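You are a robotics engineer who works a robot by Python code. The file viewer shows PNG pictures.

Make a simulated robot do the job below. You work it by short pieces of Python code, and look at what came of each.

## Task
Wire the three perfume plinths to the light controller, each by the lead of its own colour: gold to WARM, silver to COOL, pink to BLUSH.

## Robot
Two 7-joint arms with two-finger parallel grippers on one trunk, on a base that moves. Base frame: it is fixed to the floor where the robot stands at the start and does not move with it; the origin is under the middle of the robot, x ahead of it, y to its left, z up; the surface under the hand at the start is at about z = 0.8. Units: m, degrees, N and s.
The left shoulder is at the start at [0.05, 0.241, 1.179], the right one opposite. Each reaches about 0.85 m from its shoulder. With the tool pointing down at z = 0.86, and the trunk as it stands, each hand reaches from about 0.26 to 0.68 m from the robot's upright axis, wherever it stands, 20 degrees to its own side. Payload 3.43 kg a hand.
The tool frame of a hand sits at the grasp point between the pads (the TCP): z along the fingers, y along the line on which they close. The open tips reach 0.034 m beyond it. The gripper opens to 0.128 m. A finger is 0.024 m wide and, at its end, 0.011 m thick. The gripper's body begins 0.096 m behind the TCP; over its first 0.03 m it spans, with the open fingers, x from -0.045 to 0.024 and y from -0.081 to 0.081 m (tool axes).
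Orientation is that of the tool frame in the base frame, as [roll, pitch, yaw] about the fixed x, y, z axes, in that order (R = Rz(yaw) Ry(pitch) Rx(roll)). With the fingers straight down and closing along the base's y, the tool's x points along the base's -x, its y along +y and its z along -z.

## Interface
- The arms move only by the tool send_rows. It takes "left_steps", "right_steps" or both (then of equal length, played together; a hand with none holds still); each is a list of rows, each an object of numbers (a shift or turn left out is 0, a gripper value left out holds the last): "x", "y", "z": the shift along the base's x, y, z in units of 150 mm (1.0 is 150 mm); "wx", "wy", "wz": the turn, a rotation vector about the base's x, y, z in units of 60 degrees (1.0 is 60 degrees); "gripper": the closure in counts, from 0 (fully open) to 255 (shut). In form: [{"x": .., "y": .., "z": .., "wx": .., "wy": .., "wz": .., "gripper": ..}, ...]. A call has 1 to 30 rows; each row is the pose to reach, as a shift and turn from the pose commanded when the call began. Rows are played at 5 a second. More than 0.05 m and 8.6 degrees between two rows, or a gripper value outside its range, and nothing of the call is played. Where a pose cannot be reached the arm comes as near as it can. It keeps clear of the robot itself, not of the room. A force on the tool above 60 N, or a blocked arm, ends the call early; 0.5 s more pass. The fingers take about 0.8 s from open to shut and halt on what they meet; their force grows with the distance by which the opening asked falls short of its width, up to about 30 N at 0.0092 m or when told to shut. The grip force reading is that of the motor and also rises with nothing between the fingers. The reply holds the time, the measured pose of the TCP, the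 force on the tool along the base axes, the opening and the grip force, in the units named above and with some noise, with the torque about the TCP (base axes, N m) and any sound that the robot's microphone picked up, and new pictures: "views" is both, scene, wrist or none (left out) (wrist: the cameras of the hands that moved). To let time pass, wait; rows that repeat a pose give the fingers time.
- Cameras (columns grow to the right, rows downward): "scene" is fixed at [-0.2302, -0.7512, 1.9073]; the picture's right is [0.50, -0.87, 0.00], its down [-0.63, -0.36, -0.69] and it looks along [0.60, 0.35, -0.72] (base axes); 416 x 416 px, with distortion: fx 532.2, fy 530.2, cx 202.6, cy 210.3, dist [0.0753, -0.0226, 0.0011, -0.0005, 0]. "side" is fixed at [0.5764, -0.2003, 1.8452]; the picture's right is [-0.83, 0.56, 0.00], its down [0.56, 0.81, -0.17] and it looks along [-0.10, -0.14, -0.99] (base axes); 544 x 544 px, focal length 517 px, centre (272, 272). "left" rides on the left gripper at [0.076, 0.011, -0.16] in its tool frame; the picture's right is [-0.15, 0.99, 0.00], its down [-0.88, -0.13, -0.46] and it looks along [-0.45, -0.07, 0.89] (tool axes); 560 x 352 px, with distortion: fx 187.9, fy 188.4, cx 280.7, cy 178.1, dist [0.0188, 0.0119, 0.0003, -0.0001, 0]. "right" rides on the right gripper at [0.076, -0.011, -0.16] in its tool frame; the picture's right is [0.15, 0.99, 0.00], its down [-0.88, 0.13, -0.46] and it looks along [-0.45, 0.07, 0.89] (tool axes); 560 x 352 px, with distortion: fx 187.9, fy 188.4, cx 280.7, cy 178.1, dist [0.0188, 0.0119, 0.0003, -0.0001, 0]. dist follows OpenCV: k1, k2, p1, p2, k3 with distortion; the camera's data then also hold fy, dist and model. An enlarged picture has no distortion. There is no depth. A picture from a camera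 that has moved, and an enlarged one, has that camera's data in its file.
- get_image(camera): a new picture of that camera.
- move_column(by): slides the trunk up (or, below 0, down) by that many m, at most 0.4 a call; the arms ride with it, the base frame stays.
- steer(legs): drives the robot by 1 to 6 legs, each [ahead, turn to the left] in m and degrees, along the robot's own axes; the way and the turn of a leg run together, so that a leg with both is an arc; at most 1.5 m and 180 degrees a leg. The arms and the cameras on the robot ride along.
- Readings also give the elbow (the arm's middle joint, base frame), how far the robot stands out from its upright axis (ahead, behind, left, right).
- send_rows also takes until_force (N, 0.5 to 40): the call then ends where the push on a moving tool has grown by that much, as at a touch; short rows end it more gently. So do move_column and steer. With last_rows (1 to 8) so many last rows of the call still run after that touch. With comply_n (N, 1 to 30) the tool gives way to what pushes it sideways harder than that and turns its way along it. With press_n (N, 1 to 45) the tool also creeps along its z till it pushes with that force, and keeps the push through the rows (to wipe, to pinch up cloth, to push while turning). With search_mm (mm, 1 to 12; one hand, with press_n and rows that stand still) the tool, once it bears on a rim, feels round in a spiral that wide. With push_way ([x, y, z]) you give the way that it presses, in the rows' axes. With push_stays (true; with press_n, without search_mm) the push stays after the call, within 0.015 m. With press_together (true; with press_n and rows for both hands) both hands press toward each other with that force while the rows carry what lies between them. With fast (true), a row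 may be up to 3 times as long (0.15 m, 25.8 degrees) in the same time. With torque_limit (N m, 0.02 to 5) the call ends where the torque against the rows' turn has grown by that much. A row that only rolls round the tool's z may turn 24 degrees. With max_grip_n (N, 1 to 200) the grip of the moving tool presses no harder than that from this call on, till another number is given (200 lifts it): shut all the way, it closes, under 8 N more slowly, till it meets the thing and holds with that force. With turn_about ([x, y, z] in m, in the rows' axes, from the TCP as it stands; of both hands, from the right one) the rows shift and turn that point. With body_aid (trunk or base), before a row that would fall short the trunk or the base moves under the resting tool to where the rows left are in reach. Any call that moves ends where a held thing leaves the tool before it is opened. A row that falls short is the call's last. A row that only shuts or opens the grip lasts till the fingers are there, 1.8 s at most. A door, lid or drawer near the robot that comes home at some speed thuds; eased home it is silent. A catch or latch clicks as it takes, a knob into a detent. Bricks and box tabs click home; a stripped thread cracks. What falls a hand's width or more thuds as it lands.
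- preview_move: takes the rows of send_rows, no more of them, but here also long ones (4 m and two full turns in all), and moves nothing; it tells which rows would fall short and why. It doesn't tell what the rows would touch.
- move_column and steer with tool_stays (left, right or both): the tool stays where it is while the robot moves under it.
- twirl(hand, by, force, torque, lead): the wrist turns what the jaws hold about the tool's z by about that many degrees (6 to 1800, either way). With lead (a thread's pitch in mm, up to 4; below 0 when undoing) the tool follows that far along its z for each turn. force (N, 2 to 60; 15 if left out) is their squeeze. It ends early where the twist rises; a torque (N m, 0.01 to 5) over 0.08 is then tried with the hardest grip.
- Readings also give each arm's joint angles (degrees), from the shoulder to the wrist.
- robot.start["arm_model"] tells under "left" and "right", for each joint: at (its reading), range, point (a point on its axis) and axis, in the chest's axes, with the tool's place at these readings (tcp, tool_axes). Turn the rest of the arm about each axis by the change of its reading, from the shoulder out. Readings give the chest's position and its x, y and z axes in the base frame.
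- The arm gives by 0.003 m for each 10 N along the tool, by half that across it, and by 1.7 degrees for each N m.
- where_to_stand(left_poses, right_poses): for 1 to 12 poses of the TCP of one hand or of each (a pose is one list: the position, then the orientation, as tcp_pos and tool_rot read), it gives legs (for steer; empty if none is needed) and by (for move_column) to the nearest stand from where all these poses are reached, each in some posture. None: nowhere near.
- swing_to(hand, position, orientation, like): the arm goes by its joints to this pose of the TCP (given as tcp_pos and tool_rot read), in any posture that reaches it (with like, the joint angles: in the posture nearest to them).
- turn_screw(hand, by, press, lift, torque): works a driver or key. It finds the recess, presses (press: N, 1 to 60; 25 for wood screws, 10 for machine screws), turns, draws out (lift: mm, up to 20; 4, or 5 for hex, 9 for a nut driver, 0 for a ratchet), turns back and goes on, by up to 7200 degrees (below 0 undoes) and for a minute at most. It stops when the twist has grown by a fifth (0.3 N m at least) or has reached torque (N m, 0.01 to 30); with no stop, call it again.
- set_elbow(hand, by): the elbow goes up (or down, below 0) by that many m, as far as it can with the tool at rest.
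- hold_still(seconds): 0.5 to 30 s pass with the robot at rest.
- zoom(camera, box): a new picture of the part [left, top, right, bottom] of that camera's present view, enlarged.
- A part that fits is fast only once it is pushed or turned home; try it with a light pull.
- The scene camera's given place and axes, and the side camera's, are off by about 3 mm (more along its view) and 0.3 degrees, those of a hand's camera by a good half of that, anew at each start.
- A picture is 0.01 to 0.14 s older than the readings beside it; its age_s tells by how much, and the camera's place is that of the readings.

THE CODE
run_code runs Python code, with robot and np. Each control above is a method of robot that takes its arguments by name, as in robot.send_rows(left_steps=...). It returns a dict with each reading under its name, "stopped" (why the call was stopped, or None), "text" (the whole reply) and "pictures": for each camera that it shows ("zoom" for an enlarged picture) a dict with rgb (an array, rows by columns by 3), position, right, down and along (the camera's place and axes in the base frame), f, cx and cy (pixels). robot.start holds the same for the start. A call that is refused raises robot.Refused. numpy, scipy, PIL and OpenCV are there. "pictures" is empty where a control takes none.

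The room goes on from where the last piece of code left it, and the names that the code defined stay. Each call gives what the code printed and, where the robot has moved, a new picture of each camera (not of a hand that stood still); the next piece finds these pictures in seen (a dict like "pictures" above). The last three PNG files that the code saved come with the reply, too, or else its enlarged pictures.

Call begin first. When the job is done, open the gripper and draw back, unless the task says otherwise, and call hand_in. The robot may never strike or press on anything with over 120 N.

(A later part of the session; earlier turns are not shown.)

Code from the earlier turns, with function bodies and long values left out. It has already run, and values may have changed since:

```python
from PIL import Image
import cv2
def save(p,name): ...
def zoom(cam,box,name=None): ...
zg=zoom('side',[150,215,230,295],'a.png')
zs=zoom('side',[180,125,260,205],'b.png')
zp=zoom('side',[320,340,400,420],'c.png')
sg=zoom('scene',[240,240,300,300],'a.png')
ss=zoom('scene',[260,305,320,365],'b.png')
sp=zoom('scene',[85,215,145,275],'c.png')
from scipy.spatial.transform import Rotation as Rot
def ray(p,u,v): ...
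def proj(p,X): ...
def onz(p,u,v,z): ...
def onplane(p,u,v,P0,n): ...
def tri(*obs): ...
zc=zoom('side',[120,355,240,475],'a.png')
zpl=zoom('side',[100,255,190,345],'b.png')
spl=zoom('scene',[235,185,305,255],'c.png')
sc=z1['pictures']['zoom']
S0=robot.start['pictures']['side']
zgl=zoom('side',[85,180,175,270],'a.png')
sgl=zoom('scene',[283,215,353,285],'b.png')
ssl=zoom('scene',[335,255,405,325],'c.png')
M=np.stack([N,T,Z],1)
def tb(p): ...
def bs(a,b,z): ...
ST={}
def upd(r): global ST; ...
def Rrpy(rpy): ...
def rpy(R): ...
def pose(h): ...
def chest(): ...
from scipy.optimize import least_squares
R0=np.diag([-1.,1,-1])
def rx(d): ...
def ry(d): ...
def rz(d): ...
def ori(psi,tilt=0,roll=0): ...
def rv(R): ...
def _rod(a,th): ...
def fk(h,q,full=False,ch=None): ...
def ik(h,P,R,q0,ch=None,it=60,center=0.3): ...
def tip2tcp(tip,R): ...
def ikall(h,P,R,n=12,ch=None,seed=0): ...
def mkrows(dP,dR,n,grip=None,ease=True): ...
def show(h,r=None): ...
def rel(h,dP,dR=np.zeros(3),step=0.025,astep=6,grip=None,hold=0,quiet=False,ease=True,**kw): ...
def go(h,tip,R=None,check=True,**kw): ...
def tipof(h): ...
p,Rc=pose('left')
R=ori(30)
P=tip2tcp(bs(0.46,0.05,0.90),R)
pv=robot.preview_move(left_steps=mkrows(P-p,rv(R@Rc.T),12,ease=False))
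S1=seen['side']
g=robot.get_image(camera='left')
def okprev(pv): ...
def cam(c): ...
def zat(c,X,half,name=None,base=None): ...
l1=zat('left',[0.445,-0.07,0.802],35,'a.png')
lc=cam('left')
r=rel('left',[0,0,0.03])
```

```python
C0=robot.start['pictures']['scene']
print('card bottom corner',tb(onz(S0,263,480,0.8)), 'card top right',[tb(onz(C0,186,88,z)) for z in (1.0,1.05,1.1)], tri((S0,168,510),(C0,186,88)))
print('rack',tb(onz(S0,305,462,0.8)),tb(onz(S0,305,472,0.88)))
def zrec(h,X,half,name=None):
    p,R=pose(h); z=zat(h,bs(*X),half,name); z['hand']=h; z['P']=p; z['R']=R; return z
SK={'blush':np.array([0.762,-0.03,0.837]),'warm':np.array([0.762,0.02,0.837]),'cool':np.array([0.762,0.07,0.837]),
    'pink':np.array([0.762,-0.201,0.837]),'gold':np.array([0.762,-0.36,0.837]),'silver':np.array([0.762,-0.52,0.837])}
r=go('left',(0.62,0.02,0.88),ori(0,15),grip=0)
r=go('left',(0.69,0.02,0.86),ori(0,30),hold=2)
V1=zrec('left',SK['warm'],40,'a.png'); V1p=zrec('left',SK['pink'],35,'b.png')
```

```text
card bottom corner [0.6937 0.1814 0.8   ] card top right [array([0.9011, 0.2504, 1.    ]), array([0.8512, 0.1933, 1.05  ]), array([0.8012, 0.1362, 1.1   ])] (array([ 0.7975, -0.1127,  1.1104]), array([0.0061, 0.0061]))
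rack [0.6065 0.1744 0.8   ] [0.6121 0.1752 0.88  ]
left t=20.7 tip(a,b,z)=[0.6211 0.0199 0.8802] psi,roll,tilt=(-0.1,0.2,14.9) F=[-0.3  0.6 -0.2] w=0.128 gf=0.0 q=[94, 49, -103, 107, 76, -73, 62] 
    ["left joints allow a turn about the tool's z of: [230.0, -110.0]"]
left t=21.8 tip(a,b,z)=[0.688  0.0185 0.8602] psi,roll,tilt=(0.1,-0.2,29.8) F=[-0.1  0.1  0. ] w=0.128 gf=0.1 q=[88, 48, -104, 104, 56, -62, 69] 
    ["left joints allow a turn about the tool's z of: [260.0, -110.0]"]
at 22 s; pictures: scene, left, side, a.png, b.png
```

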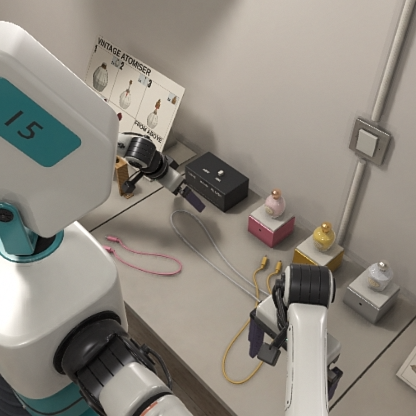

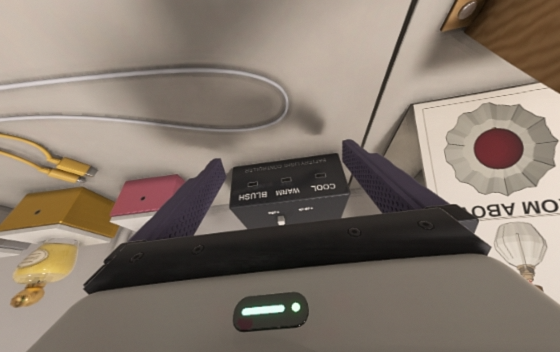

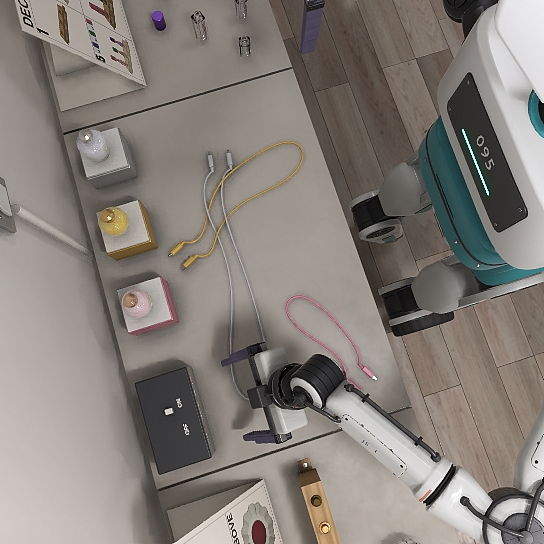

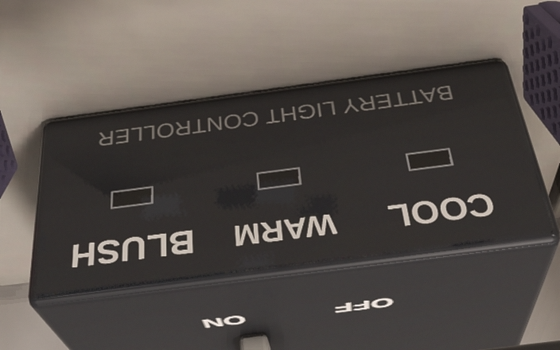

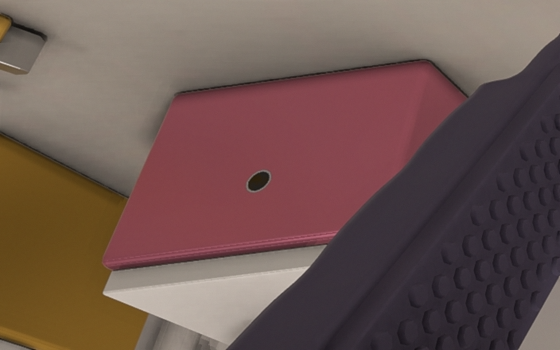

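```python
r=go('left',(0.70,-0.05,0.88),ori(45,25),hold=2)
V2=zrec('left',SK['warm'],45,'a.png')
r=go('left',(0.70,-0.08,0.90),ori(-35,15),hold=2)
V3=zrec('left',SK['warm'],50,'b.png'); V3p=zrec('left',(SK['pink']+SK['gold'])/2,45,'c.png')
```

```text
left t=23.9 tip(a,b,z)=[ 0.7003 -0.0493  0.8802] psi,roll,tilt=(45.1,0.1,24.9) F=[-0.3  0.7  0.2] w=0.128 gf=0.2 q=[88, 19, -98, 79, 66, -89, 108] 
    ["left joints allow a turn about the tool's z of: [280.0, -120.0]"]
left t=27.2 tip(a,b,z)=[ 0.7003 -0.0798  0.8988] psi,roll,tilt=(-35.0,-0.2,15.3) F=[-0.  1. -1.] w=0.128 gf=0.1 q=[88, 31, -92, 81, 85, -72, 16] 
    ["left joints allow a turn about the tool's z of: [180.0, -150.0]"]
at 27 s; pictures: scene, left, side, a.png, b.png, c.png
```

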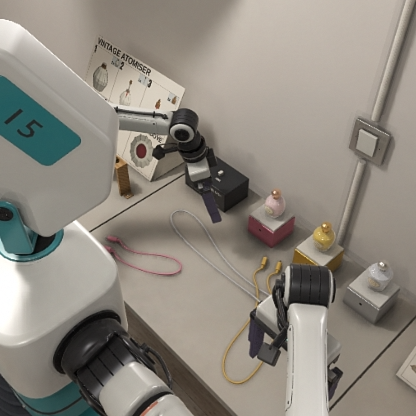

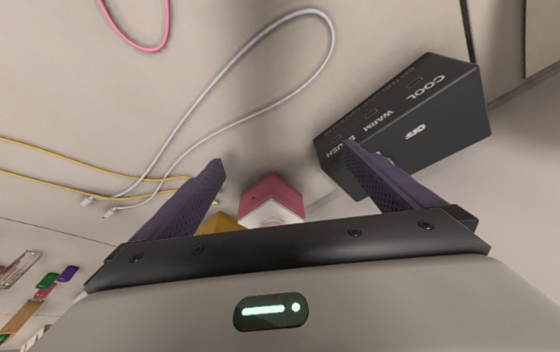

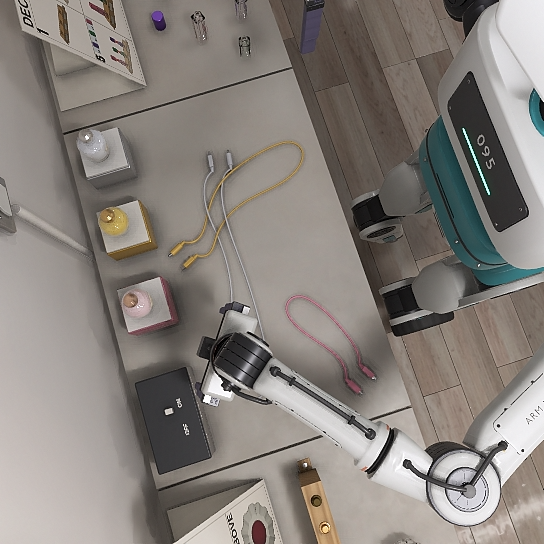

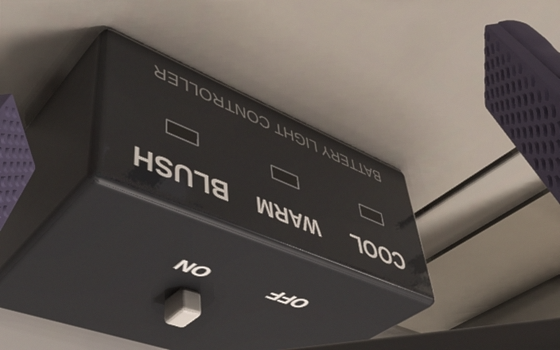

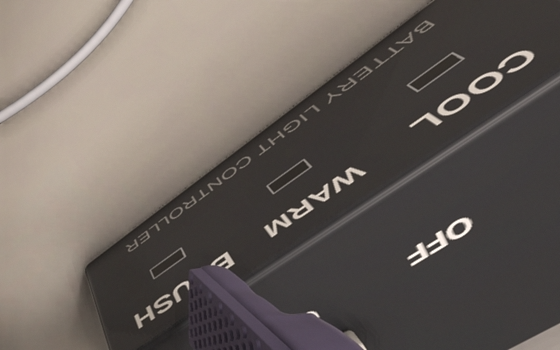

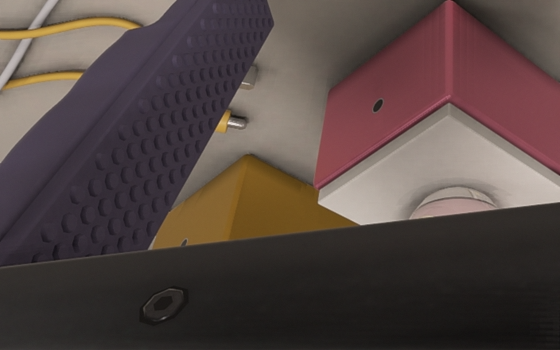

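```python
OB={'blush':[(V1,132,197),(V2,182,132),(V3,169,263)],
    'warm':[(V1,279,179),(V2,285,177),(V3,289,176.5)],
    'cool':[(V1,430,160),(V2,371.5,215),(V3,436,72.5)],
    'pink':[(V1p,259,181),(V3p,378,105.5)]}
for k,o in OB.items():
    X,e=tri(*o); print(k,tb(X),e*1000)
r=go('left',(0.66,-0.22,0.88),ori(-15,25),hold=2)
V4=zrec('left',SK['pink'],30,'a.png'); V4g=zrec('left',SK['gold'],30,'b.png'); V4c=zrec('left',SK['warm'],45,'c.png')
```

```text
blush [ 0.7604 -0.0304  0.8396] [1.0119 0.9398 1.3668]
warm [0.7599 0.02   0.8402] [0.6733 0.951  1.074 ]
cool [0.7601 0.0705 0.8403] [0.5643 1.0481 1.0869]
pink [ 0.7611 -0.2033  0.8394] [0.9706 0.9706]
left t=29.2 tip(a,b,z)=[ 0.6607 -0.2195  0.8815] psi,roll,tilt=(-15.1,0.2,25.2) F=[-0.5  0.3  0.2] w=0.128 gf=0.1 q=[87, 14, -97, 90, 64, -71, 68] 
    ["left joints allow a turn about the tool's z of: [240.0, -150.0]"]
at 29 s; pictures: scene, left, side, a.png, b.png, c.png
```

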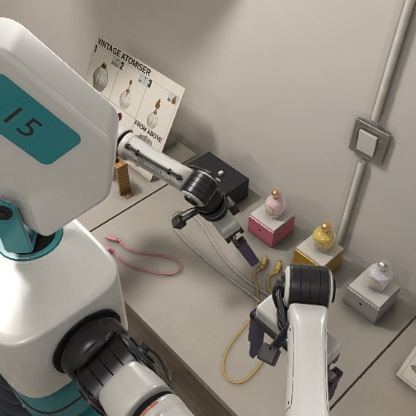

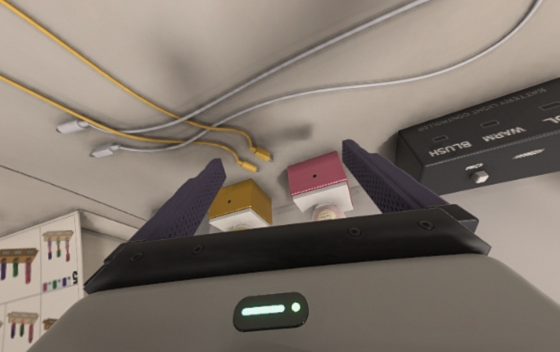

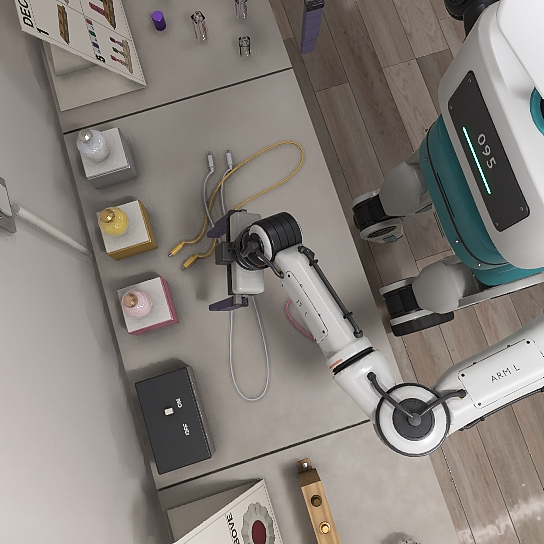

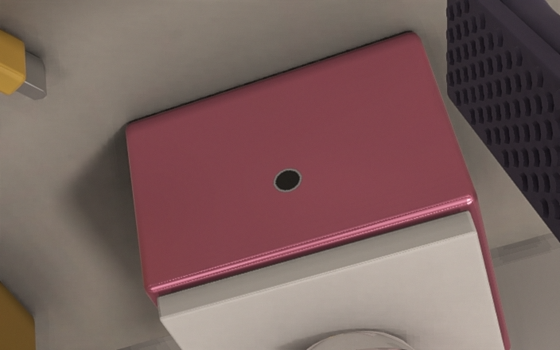

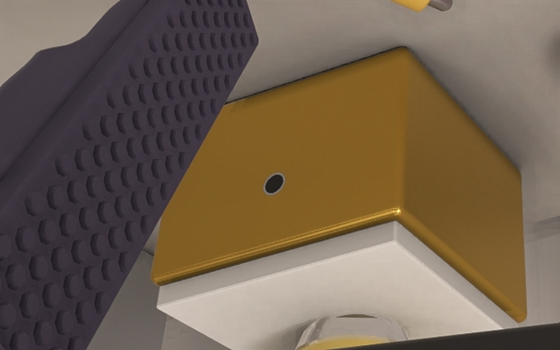

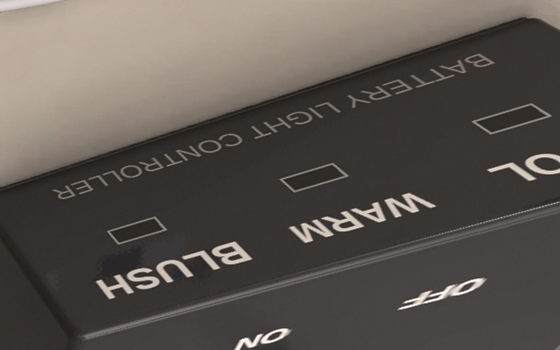

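```python
OB['blush'].append((V4c,136.5,231)); OB['warm'].append((V4c,314.5,178)); OB['cool'].append((V4c,511.5,118.5))
OB['pink'].append((V4,287.5,180.5)); OB['gold']=[(V4g,274,184)]; OB['silver']=[]
r=go('left',(0.52,0.06,0.93),ori(30,0))
R=ori(0,10); P=tip2tcp(bs(0.56,-0.48,1.0),R)
q,e,m,el=ik('right',P,R,[80,45,-90,100,80,-80,40]); print(q,e,m,tb(el))
r=upd(robot.swing_to(hand='right',position=P.tolist(),orientation=rpy(R).tolist(),like=q.tolist())); show('right',r)
```

```text
left t=32.2 tip(a,b,z)=[0.5199 0.06   0.9275] psi,roll,tilt=(30.1,-0.3,-0.2) F=[-0.9  0.1 -0.3] w=0.128 gf=0.2 q=[90, 60, -88, 115, 91, -91, 86] 
    ["left joints allow a turn about the tool's z of: [250.0, -80.0]"]
[109.1506  60.7188 -98.602  113.6279  93.8972 -87.5965  52.0052] 3.282767697065927e-16 27.40348574023966 [ 0.314 -0.704  1.242]
right t=37.1 tip(a,b,z)=[ 0.561  -0.4806  0.9999] psi,roll,tilt=(-0.2,-0.1,9.7) F=[-0.1 -0.3 -0.7] w=0.128 gf=0.1 q=[102, 61, -91, 114, 91, -90, 52]
at 37 s; pictures: scene, right, left, side
```

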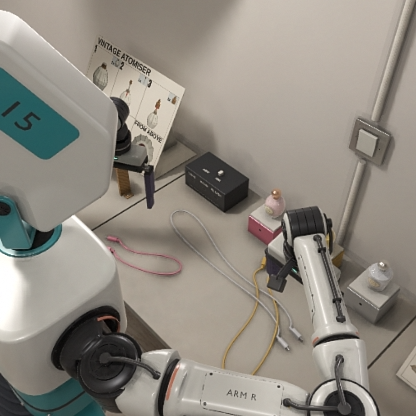

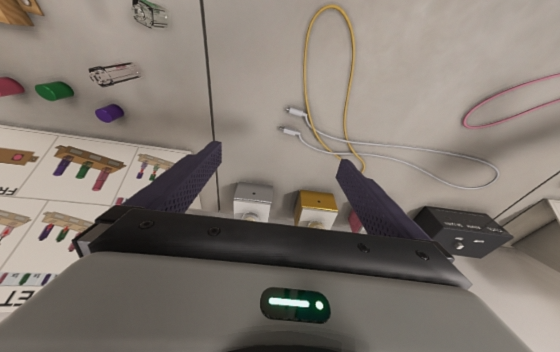

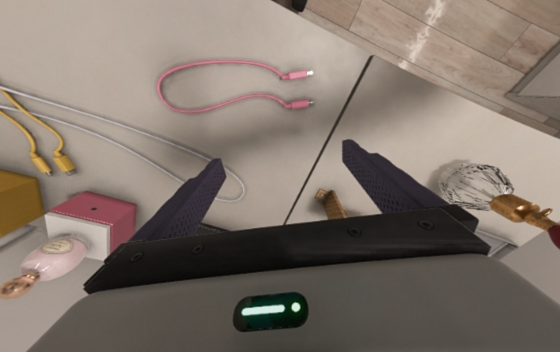

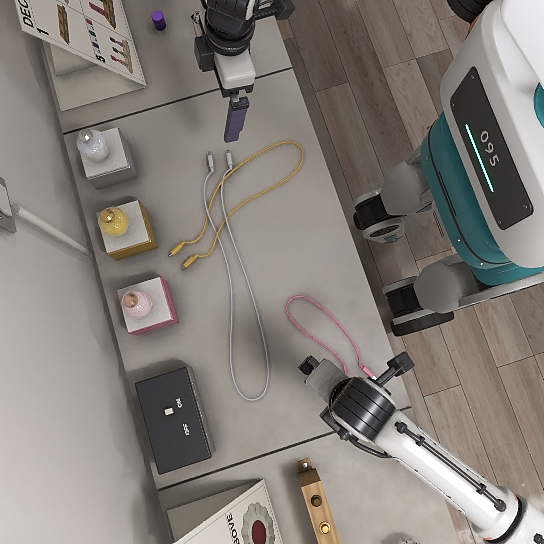

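```python
def blob(z,X,rad=40):
    u,v=proj(z,bs(*X)); im=z['rgb'].astype(float).max(2); H,W=im.shape
    if not(10<u<W-10 and 10<v<H-10): return None
    x0,y0=int(max(0,u-rad)),int(max(0,v-rad)); sub=im[y0:int(v+rad),x0:int(u+rad)]
    th=(np.median(sub)+np.percentile(sub,0.7))/2
    n,lab,st,ce=cv2.connectedComponentsWithStats((sub<th).astype(np.uint8))
    best=None
    for i in range(1,n):
        x,y,w,h_,a=st[i]
        if a<25 or x==0 or y==0 or x+w>=sub.shape[1] or y+h_>=sub.shape[0]: continue
        if best is None or a>st[best][4]: best=i
    if best is None: return None
    return ce[best][0]+x0,ce[best][1]+y0
tiles=[]
def grab(h,names):
    for k in names:
        z=zrec(h,SK[k],30); c=blob(z,SK[k])
        im=z['rgb'].copy(); u,v=proj(z,bs(*SK[k]))
        if c is not None:
            OB[k].append((z,*c)); cv2.drawMarker(im,(int(round(c[0])),int(round(c[1]))),(0,255,0),cv2.MARKER_CROSS,8,1)
        u=int(np.clip(u,70,im.shape[1]-70)); v=int(np.clip(v,70,im.shape[0]-70))
        t=im[v-70:v+70,u-70:u+70].copy(); cv2.putText(t,f'{k}{len(OB[k])-1 if c else "-"}',(2,12),0,0.45,(255,255,0),1); tiles.append(t)
def sheet(name,cols=5):
    ts=tiles+[np.zeros_like(tiles[0])]*(-len(tiles)%cols)
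    Image.fromarray(np.vstack([np.hstack(ts[i:i+cols]) for i in range(0,len(ts),cols)])).save(name); tiles.clear()
r=go('right',(0.66,-0.45,0.89),ori(0,20),hold=2); grab('right',['gold','silver','pink'])
r=go('right',(0.69,-0.50,0.88),ori(40,20),hold=2); grab('right',['gold','silver'])
r=go('right',(0.69,-0.38,0.88),ori(-40,20),hold=2); grab('right',['gold','silver','pink'])
r=go('right',(0.68,-0.27,0.89),ori(10,25),hold=2); grab('right',['gold','silver','pink'])
W1=zrec('right',SK['warm'],45,'b.png')
sheet('a.png')
```

```text
right t=38.9 tip(a,b,z)=[ 0.6594 -0.4501  0.8903] psi,roll,tilt=(0.1,-0.2,20.3) F=[0.5 0.6 0.4] w=0.128 gf=0.0 q=[88, 51, -97, 102, 70, -70, 56] 
    ["right joints allow a turn about the tool's z of: [120.0, -230.0]"]
right t=40.7 tip(a,b,z)=[ 0.6885 -0.4997  0.8799] psi,roll,tilt=(40.4,0.0,20.0) F=[ 0.2 -0.   0.8] w=0.128 gf=0.1 q=[84, 55, -92, 83, 92, -63, -13] 
    ["right joints allow a turn about the tool's z of: [180.0, -160.0]"]
right t=44.0 tip(a,b,z)=[ 0.6914 -0.3791  0.8781] psi,roll,tilt=(-40.3,0.2,20.0) F=[-0.1 -0.6 -0.5] w=0.128 gf=0.1 q=[89, 25, -98, 83, 70, -84, 100] 
    ["right joints allow a turn about the tool's z of: [130.0, -270.0]"]
right t=46.5 tip(a,b,z)=[ 0.6795 -0.2701  0.8925] psi,roll,tilt=(9.8,-0.1,25.1) F=[ 0.5  0.2 -0.3] w=0.128 gf=0.1 q=[90, 26, -99, 95, 66, -69, 65] 
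    ["right joints allow a turn about the tool's z of: [170.0, -240.0]"]
at 47 s; pictures: scene, right, side, b.png, a.png
```

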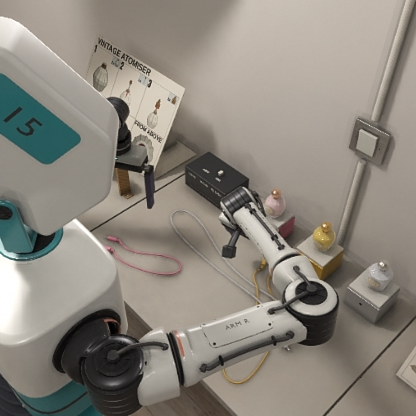

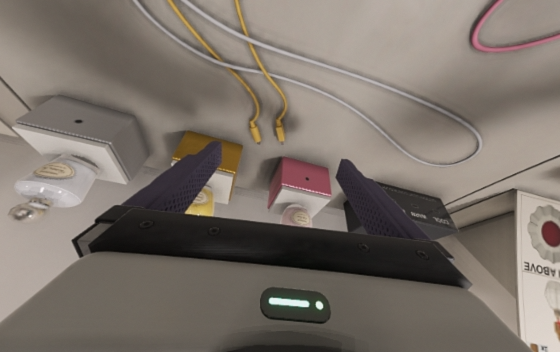

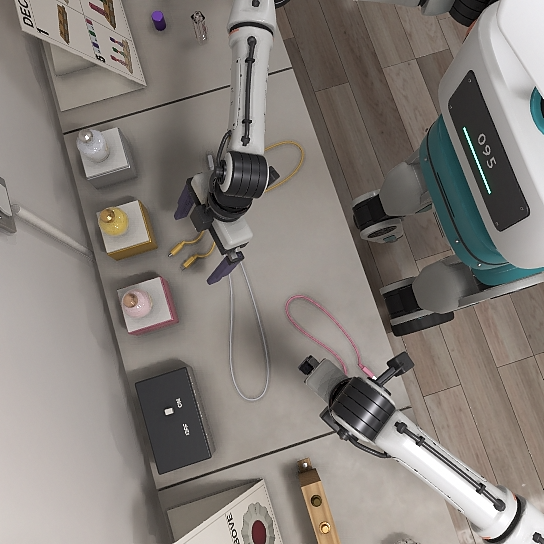

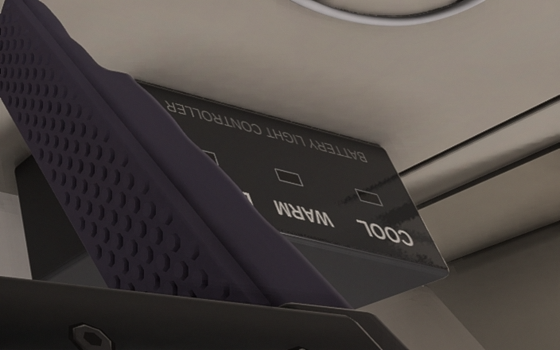

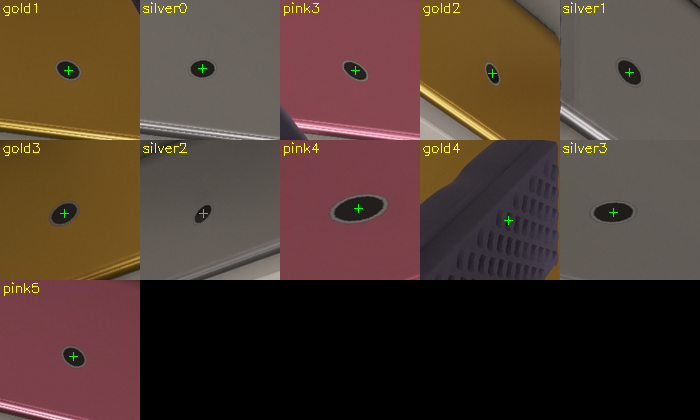

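```python
del OB['gold'][4]
OB['warm'].append((W1,289,177.5)); OB['cool'].append((W1,368.5,197.5))
for z in (zc,zpl,zgl,zg,zs,zp): z['hand']='side'
for z in (sc,spl,sgl,ssl,sg,ss,sp): z['hand']='scene'
OB['blush']+=[(zc,337,130),(sc,186,273)]; OB['warm']+=[(zc,371,248),(sc,124,226)]; OB['cool']+=[(zc,405,366),(sc,63,183)]
OB['pink']+=[(zpl,423,266),(spl,149,268)]; OB['gold']+=[(zgl,384,262),(sgl,142.5,295.5)]; OB['silver']+=[(ssl,152,291)]
EX={'gb':[(zg,128,282),(sg,282,143)],'gbr':[(zg,232,182),(sg,254,233)],'sb':[(zs,326,168),(ss,204,313)],'sbr':[(zs,346,303),(ss,114,216)],'pb':[(zp,291,371),(sp,139,154)],'pbr':[(zp,174,266),(sp,246,179)]}
CAL={k:np.zeros(6) for k in('left','right','side','scene')}
def corr(p,c,extra=None):
    B=np.stack([p['right'],p['down'],p['along']],1); U,_,Vt=np.linalg.svd(B); B=U@Vt
    pos=p['position']+B@c[:3]; B=B@Rot.from_rotvec(c[3:]).as_matrix()
    if extra is not None:
        pos=pos+extra[:3]; B=Rot.from_rotvec(extra[3:]).as_matrix()@B
    q=dict(p); q.update(position=pos,right=B[:,0],down=B[:,1],along=B[:,2]); return q
def bundle():
    ALL={**OB,**EX}; names=list(ALL); cams=list(CAL)
    key=lambda z:(z['hand'],tuple(np.round(z['position'],4)))
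    views=sorted({key(o[0]) for k in names for o in ALL[k] if o[0]['hand'] in('left','right')})
    x0=np.r_[np.zeros(24),np.zeros(6*len(views)),np.concatenate([tri(*ALL[k])[0] for k in names])]
    nv=24+6*len(views)
    def res(x):
        out=[]
        for i,c in enumerate(cams):
            s=(0.0018,0.003) if c in('left','right') else (0.0035,0.005)
            out+=list(x[6*i:6*i+3]/s[0])+list(x[6*i+3:6*i+6]/s[1])
        for j in range(len(views)):
            e=x[24+6*j:30+6*j]; out+=list(e[:3]/0.0005)+list(e[3:]/0.002)
        for n,k in enumerate(names):
            X=x[nv+3*n:nv+3*n+3]
            for z,u,v in ALL[k]:
                i=cams.index(z['hand']); e=None
                if i<2: j=views.index(key(z)); e=x[24+6*j:30+6*j]
                out+=list((proj(corr(z,x[6*i:6*i+6],e),X)-[u,v])/(1.0 if k in OB else 2.5))
            if k in('gb','sb','pb'): out.append((X[2]-0.8065)/0.001)
        return np.array(out)
    s=least_squares(res,x0,x_scale=1e-3)
    cov=np.linalg.inv(s.jac.T@s.jac); sd=np.sqrt(np.diag(cov))
    print('rms',np.sqrt(np.mean(s.fun**2)))
    for i,c in enumerate(cams):
        CAL[c]=s.x[6*i:6*i+6]; print(c,CAL[c][:3]*1000,np.degrees(CAL[c][3:]),sd[6*i:6*i+3]*1000)
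    for n,k in enumerate(names):
        X=tb(s.x[nv+3*n:nv+3*n+3]); print(k,X,sd[nv+3*n:nv+3*n+3]*1000)
        if k in SK: SK[k]=X
    print('view errs',np.round(s.x[24:nv].reshape(-1,6)*1000,1))
bundle()
```

```text
rms 0.32711058510808916
left [-1.2702  0.2356  2.8656] [0.0401 0.0107 0.0015] [0.7658 1.0071 0.7923]
right [-0.1585  0.1528 -0.689 ] [-0.0634  0.0678  0.0061] [0.7919 0.9473 0.8634]
side [ 1.0634 -0.1534  1.7527] [-0.0194  0.1064  0.0631] [2.7791 2.7615 1.8864]
scene [ 0.9571 -1.0349 -1.0092] [ 0.1111  0.0688 -0.1162] [2.9505 2.9329 2.208 ]
blush [ 0.76   -0.0313  0.8402] [0.7561 0.7206 1.0403]
warm [0.7598 0.0186 0.8405] [0.8077 0.7752 1.0664]
cool [0.7599 0.0685 0.8403] [0.8853 0.8408 1.1163]
pink [ 0.7598 -0.2012  0.8404] [0.6336 0.6349 0.9508]
gold [ 0.7597 -0.3611  0.8403] [0.6349 0.6791 0.9626]
silver [ 0.7598 -0.521   0.8402] [0.7942 0.7193 1.1103]
gb [ 0.7439 -0.2923  0.8066] [0.9092 0.8846 0.884 ]
gbr [ 0.7054 -0.3128  0.8052] [0.9409 0.8862 1.7763]
sb [ 0.5615 -0.4767  0.8068] [0.9679 0.967  0.8769]
sbr [ 0.5679 -0.4324  0.8064] [0.9526 0.9449 1.662 ]
pb [0.4567 0.0886 0.8064] [1.0795 1.1457 0.9112]
pbr [0.4793 0.0502 0.8057] [1.0416 1.153  1.9954]
view errs [[-0.2 -0.2 -0.1  0.7  0.8 -1.5]
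 [ 0.3  0.1 -0.   0.2 -0.6  1.2]
 [ 0.1  0.   0.1  0.2 -0.8 -0.2]
 [-0.1  0.1 -0.1  0.4  0.5  0.6]
 [ 0.4  0.1  0.1  0.3 -1.6  0.7]
 [-0.2  0.  -0.   0.3  0.5  0.3]
 [-0.2 -0.1 -0.2  0.   1.4  0.1]
 [-0.1 -0.1  0.2 -0.9  0.1 -0.7]]
at 47 s; pictures: none, as the robot has not moved
```

```python
def cam(c):
    p=corr(robot.get_image(camera=c)['pictures'][c],CAL[c]); p['hand']=c; return p
def zoom(c,box,name=None):
    z=corr(robot.zoom(camera=c,box=[int(b) for b in box])['pictures']['zoom'],CAL[c]); z['hand']=c
    if c in('left','right'): z['P'],z['R']=pose(c)
    if name: save(z,name)
    return z
def Zt(c,X,half,name=None): return zat(c,bs(*X),half,name)
def pt(z,u,v,h): return tb(onz(z,u,v,h))
l1c=corr(l1,CAL['left'])
for nm,uv,h in[('usb tip',(353,110),.807),('usb front',(320,112),.807),('usb rear',(223,122),.807),('usb relief end',(186,129),.807),('bar tip',(361,244),.8065),('bar front',(331,248),.8065),('bar rear',(241,258),.8065),('bar relief end',(206,264),.8065),('bar side1',(285,233),.8065),('bar side2',(289,274),.8065)]:
    print(nm,pt(l1c,*uv,h))
r=go('right',(0.58,-0.53,0.84),ori(-8,0),hold=2)
zs2=Zt('right',(0.58,-0.46,0.807),35,'a.png')
```

```text
usb tip [0.4238 0.0705 0.807 ]
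usb front [0.4275 0.0626 0.807 ]
usb rear [0.4394 0.0395 0.807 ]
usb relief end [0.4448 0.0309 0.807 ]
bar tip [0.457  0.0885 0.8065]
bar front [0.4613 0.081  0.8065]
bar rear [0.4734 0.0582 0.8065]
bar relief end [0.4788 0.0495 0.8065]
bar side1 [0.4619 0.0671 0.8065]
bar side2 [0.4729 0.0729 0.8065]
right t=49.5 tip(a,b,z)=[ 0.5791 -0.5305  0.8394] psi,roll,tilt=(-7.7,0.5,-0.2) F=[-0.3  0.1 -0.1] w=0.128 gf=0.0 q=[88, 58, -102, 95, 88, -76, 45] 
    ["right joints allow a turn about the tool's z of: [120.0, -210.0]"]
at 50 s; pictures: scene, right, side, a.png
```

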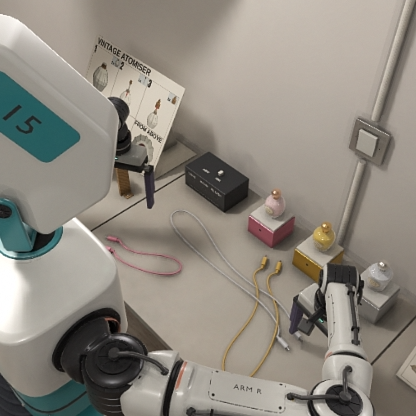

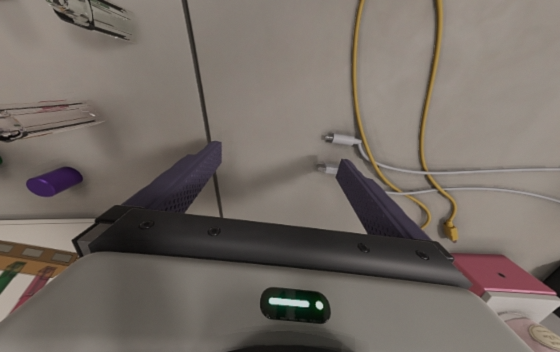

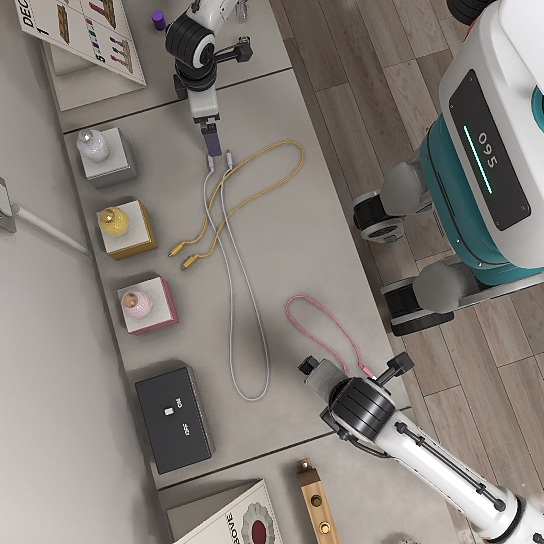

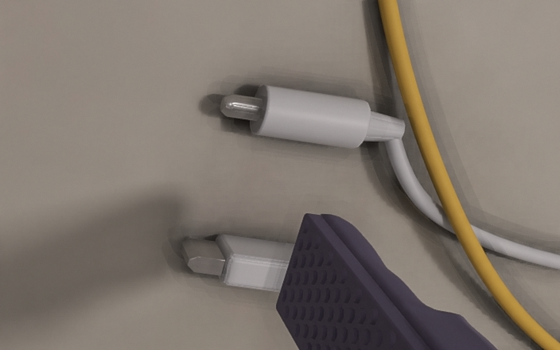

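```python
def dv(psi): return np.array([np.cos(np.radians(psi)),np.sin(np.radians(psi)),0])
def show(h,r=None):
    p,R=pose(h); tip=p+0.034*R[:,2]
    Rt=M.T@R@R0.T; e=Rot.from_matrix(Rt).as_euler('ZXY',degrees=True)
    print(f"{h} t={ST['time']} tip={tb(tip)} psi,roll,tilt=({e[0]:.1f},{e[1]:.1f},{-e[2]:.1f}) F={np.round(tb(ST[h+'_wrist_force']),1)} w={ST[h+'_grip_width']} gf={ST[h+'_gripper_force']} q={np.round(ST[h+'_joint angles']).astype(int).tolist()}")
    if r is not None:
        known=('time','left_','right_','trunk travel','robot x','stands','chest','left joints allow','right joints allow')
        ex=[l for l in r['text'].split('\n') if not l.startswith(known)]
        if ex: print('   ',ex)
r=go('right',(0.55,-0.50,0.95),ori(-8,0))
c=np.array([0.4335,0.051,0]); d=dv(27)
p0=c-d*(0.011+0.005+0.006)
r=go('left',p0+[0,0,0.85],ori(-63),grip=255,hold=2)
r=go('left',p0+[0,0,0.811],ori(-63),step=0.008,hold=2)
Zt('left',c+[0,0,0.807],30,'a.png')
Zt('scene',c+[0,0,0.807],30,'b.png')
```

```text
right t=51.1 tip=[ 0.55   -0.4996  0.9497] psi,roll,tilt=(-8.3,-0.3,0.1) F=[-1.2 -1.2 -0.6] w=0.128 gf=0.1 q=[101, 59, -98, 106, 96, -90, 54]
left t=54.9 tip=[0.4145 0.0403 0.8524] psi,roll,tilt=(-63.0,0.1,-0.1) F=[-0.3  1.   0.2] w=0.0001 gf=23.5 q=[79, 66, -95, 136, 76, -83, 9]
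left t=56.6 tip=[0.4141 0.0418 0.809 ] psi,roll,tilt=(-62.9,0.1,-0.2) F=[ 0.5  0.2 -1. ] w=0.0001 gf=22.9 q=[73, 65, -98, 133, 68, -78, 9]
at 57 s; pictures: scene, right, left, side, a.png, b.png
```

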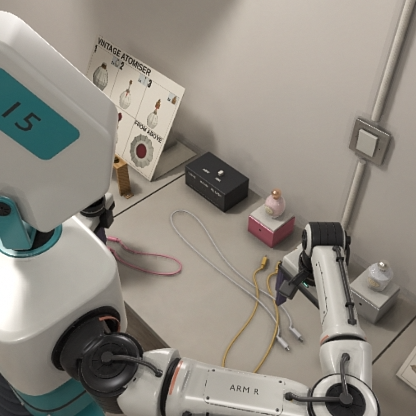

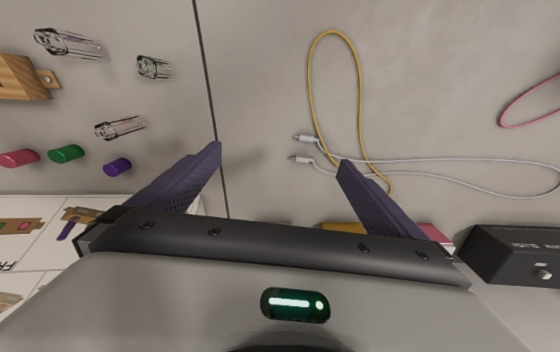

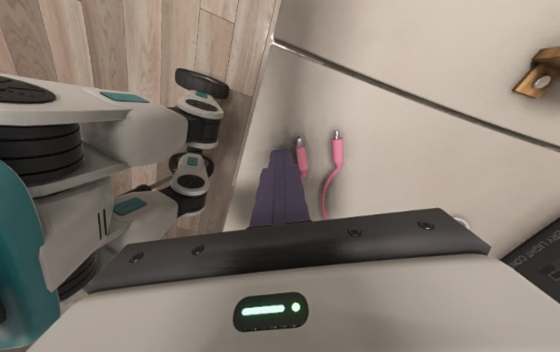

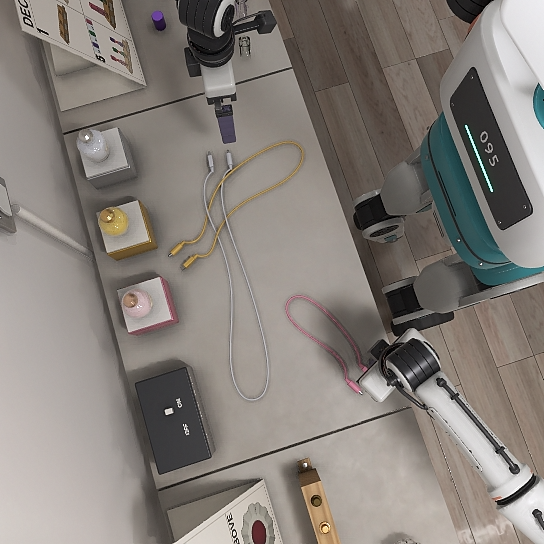

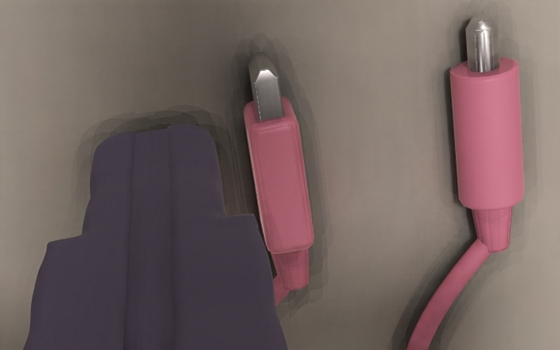

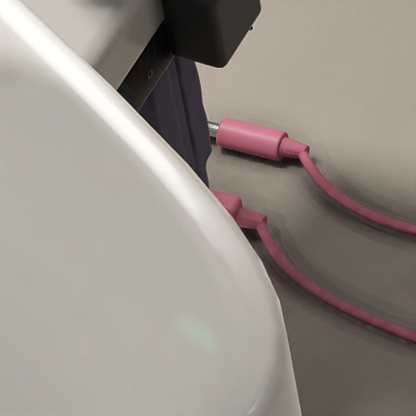

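```python
for i in range(4):
    r=upd(robot.hold_still(seconds=0.5)); show('left',r)
r=rel('left',[0,0,0.002])
ims=[]
for i in range(4):
    r=rel('left',M@d*(0.008 if i==0 else 0.004),step=0.002,ease=False)
    ims.append(Zt('left',c+[0,0,0.807],30)['rgb'])
def grid(ims,name,cols=2):
    ims=list(ims)+[np.zeros_like(ims[0])]*(-len(ims)%cols)
    Image.fromarray(np.vstack([np.hstack(ims[i:i+cols]) for i in range(0,len(ims),cols)])).save(name)
grid(ims,'a.png')
```

```text
left t=57.1 tip=[0.4142 0.0419 0.809 ] psi,roll,tilt=(-62.9,0.1,-0.2) F=[0.6 0.3 0.2] w=0.0001 gf=23.8 q=[73, 65, -98, 133, 68, -78, 9]
left t=57.6 tip=[0.4142 0.042  0.8091] psi,roll,tilt=(-62.9,0.1,-0.2) F=[-0.7  0.5  0.2] w=0.0001 gf=23.6 q=[73, 65, -98, 133, 68, -78, 9]
left t=58.1 tip=[0.4142 0.042  0.8091] psi,roll,tilt=(-62.9,0.1,-0.2) F=[0.2 0.2 0. ] w=0.0001 gf=23.2 q=[73, 65, -98, 133, 68, -78, 9]
left t=58.6 tip=[0.4143 0.0419 0.8091] psi,roll,tilt=(-62.9,0.1,-0.2) F=[ 0.2 -0.2  0.4] w=0.0001 gf=23.2 q=[73, 65, -98, 133, 68, -78, 9]
left t=59.1 tip=[0.414  0.0411 0.8121] psi,roll,tilt=(-62.9,0.1,-0.2) F=[ 0.1  0.1 -0.1] w=0.0001 gf=24.0 q=[74, 65, -98, 133, 69, -78, 9]
left t=60.2 tip=[0.4205 0.0451 0.8116] psi,roll,tilt=(-62.9,0.1,-0.2) F=[ 0.   0.3 -0.6] w=0.0001 gf=23.2 q=[74, 65, -98, 132, 69, -78, 7]
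left t=60.9 tip=[0.4255 0.0468 0.811 ] psi,roll,tilt=(-63.0,0.1,-0.1) F=[-0.1 -0.3 -0.2] w=0.0001 gf=23.4 q=[74, 65, -98, 131, 70, -78, 6]
left t=61.8 tip=[0.4287 0.0487 0.8115] psi,roll,tilt=(-62.9,0.1,-0.1) F=[ 0.5 -0.5 -0.3] w=0.0001 gf=23.8 q=[74, 65, -98, 131, 70, -78, 6]
left t=62.5 tip=[0.4314 0.0515 0.8115] psi,roll,tilt=(-62.9,0.1,-0.2) F=[-0.  -0.3  0.2] w=0.0001 gf=23.3 q=[74, 65, -97, 130, 70, -78, 5]
at 63 s; pictures: scene, left, side, a.png
```

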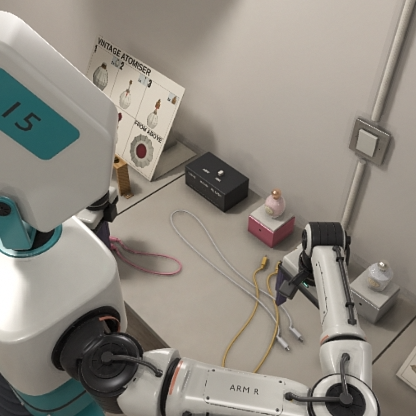

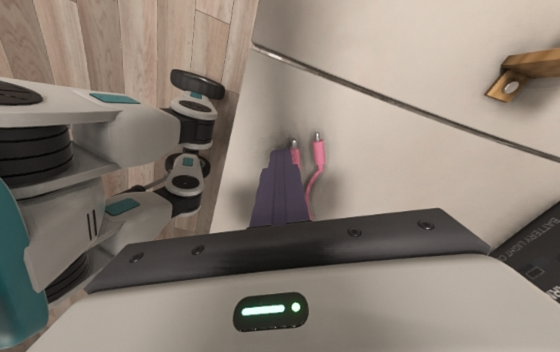

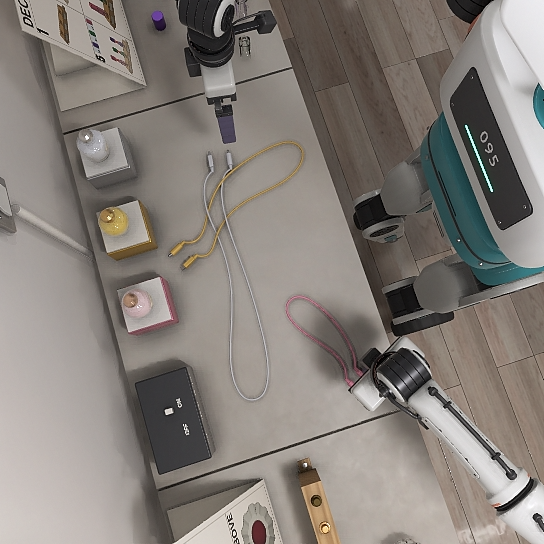

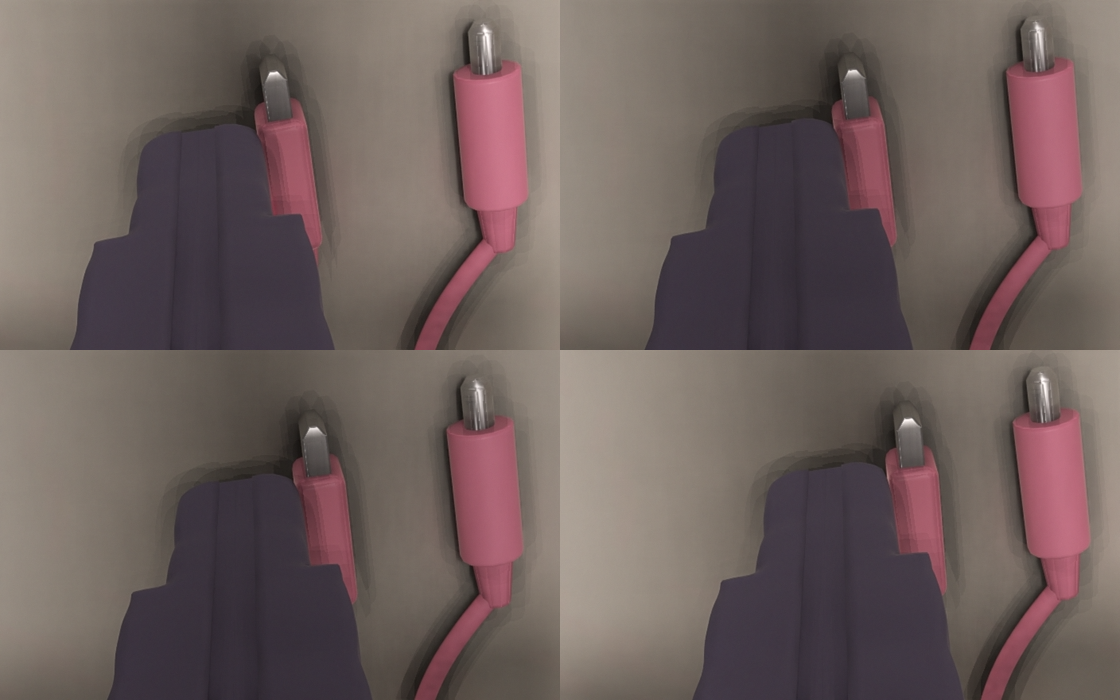

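```python
def cnt(w): return int(round(255*(1-w/0.128)))
r=rel('left',M@(-d*0.003)+[0,0,0.02])
r=go('left',c+d*0.013+[0,0,0.83],ori(-63),grip=cnt(0.04),hold=4)
k1=Zt('left',c+d*0.02+[0,0,0.807],30,'a.png')
```

```text
left t=63.1 tip=[0.4272 0.0476 0.832 ] psi,roll,tilt=(-62.9,0.1,-0.1) F=[0.4 0.7 0.4] w=0.0001 gf=23.2 q=[76, 66, -96, 132, 73, -80, 6]
left t=64.2 tip=[0.4465 0.0578 0.8284] psi,roll,tilt=(-62.9,0.1,-0.1) F=[-0.   0.1 -0.1] w=0.0401 gf=0.1 q=[76, 66, -95, 128, 74, -80, 2]
at 64 s; pictures: scene, left, side, a.png
```

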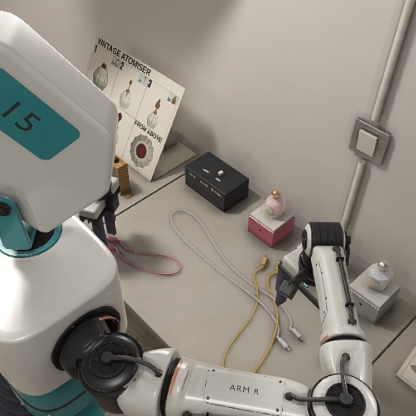

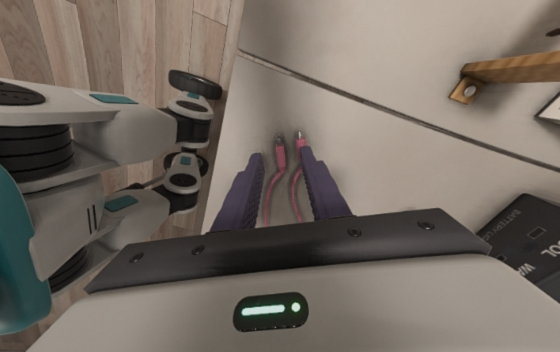

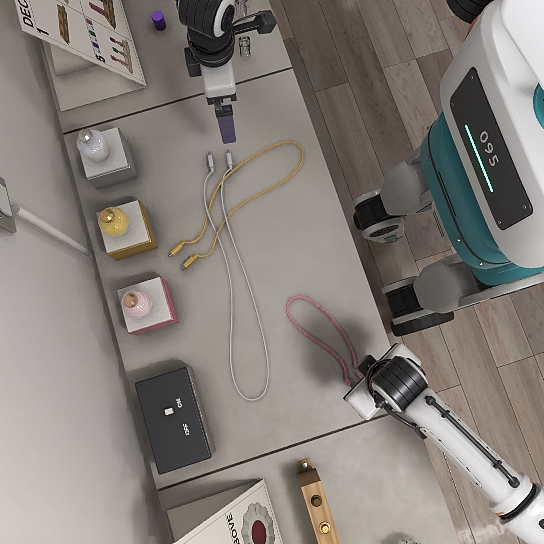

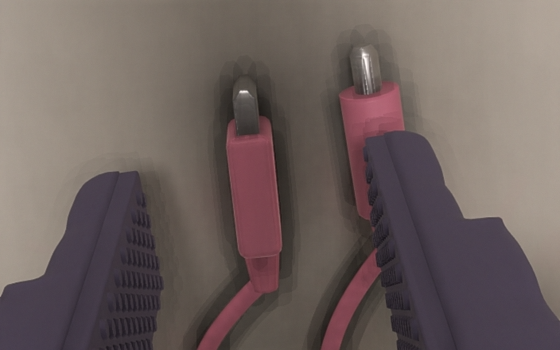

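```python
f=pt(k1,249,136,0.814); b=pt(k1,258,256,0.814); print(f,b,np.linalg.norm(f-b),np.degrees(np.arctan2(*(f-b)[[1,0]])))
print('width',np.linalg.norm(pt(k1,231,195,0.812)-pt(k1,276,192,0.812)))
c=(f+b)/2; c[2]=0
def fine(h,tip,R=None,tol=0.0006,n=3,**kw):
    for i in range(n):
        p,Rc=pose(h); Rt=Rc if R is None else R
        if np.linalg.norm(tipof(h)-tip)<tol and np.degrees(np.linalg.norm(rv(Rt@Rc.T)))<0.6: break
        go(h,tip,Rt,check=False,quiet=True,**kw)
    show(h)
r=go('left',c-d*0.0015+[0,0,0.82],ori(-63),grip=cnt(0.017),hold=3)
fine('left',c-d*0.0015+[0,0,0.82])
k2=Zt('left',c+[0,0,0.807],30,'a.png')
r=rel('left',[0,0,0.802-tipof('left')[2]],step=0.003,until_force=4)
k3=Zt('left',c+[0,0,0.807],30,'b.png')
```

```text
[0.442  0.0678 0.814 ] [0.4518 0.0442 0.814 ] 0.025598242937499727 112.68864181603487
width 0.009124925605375561
left t=65.1 tip=[0.4465 0.0555 0.8225] psi,roll,tilt=(-63.4,-0.2,0.1) F=[-0.  -0.3 -0.7] w=0.0169 gf=0.0 q=[75, 65, -95, 128, 74, -79, 1]
left t=66.7 tip=[0.4451 0.0564 0.8196] psi,roll,tilt=(-63.4,-0.2,0.1) F=[-0.1 -1.1  0.4] w=0.0169 gf=0.0 q=[75, 65, -96, 128, 73, -79, 1]
left t=68.2 tip=[0.4459 0.0542 0.8014] psi,roll,tilt=(-63.4,-0.2,0.1) F=[-0.2 -0.3  0.1] w=0.0169 gf=0.1 q=[73, 64, -96, 126, 71, -77, 1]
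at 68 s; pictures: scene, left, side, a.png, b.png
```

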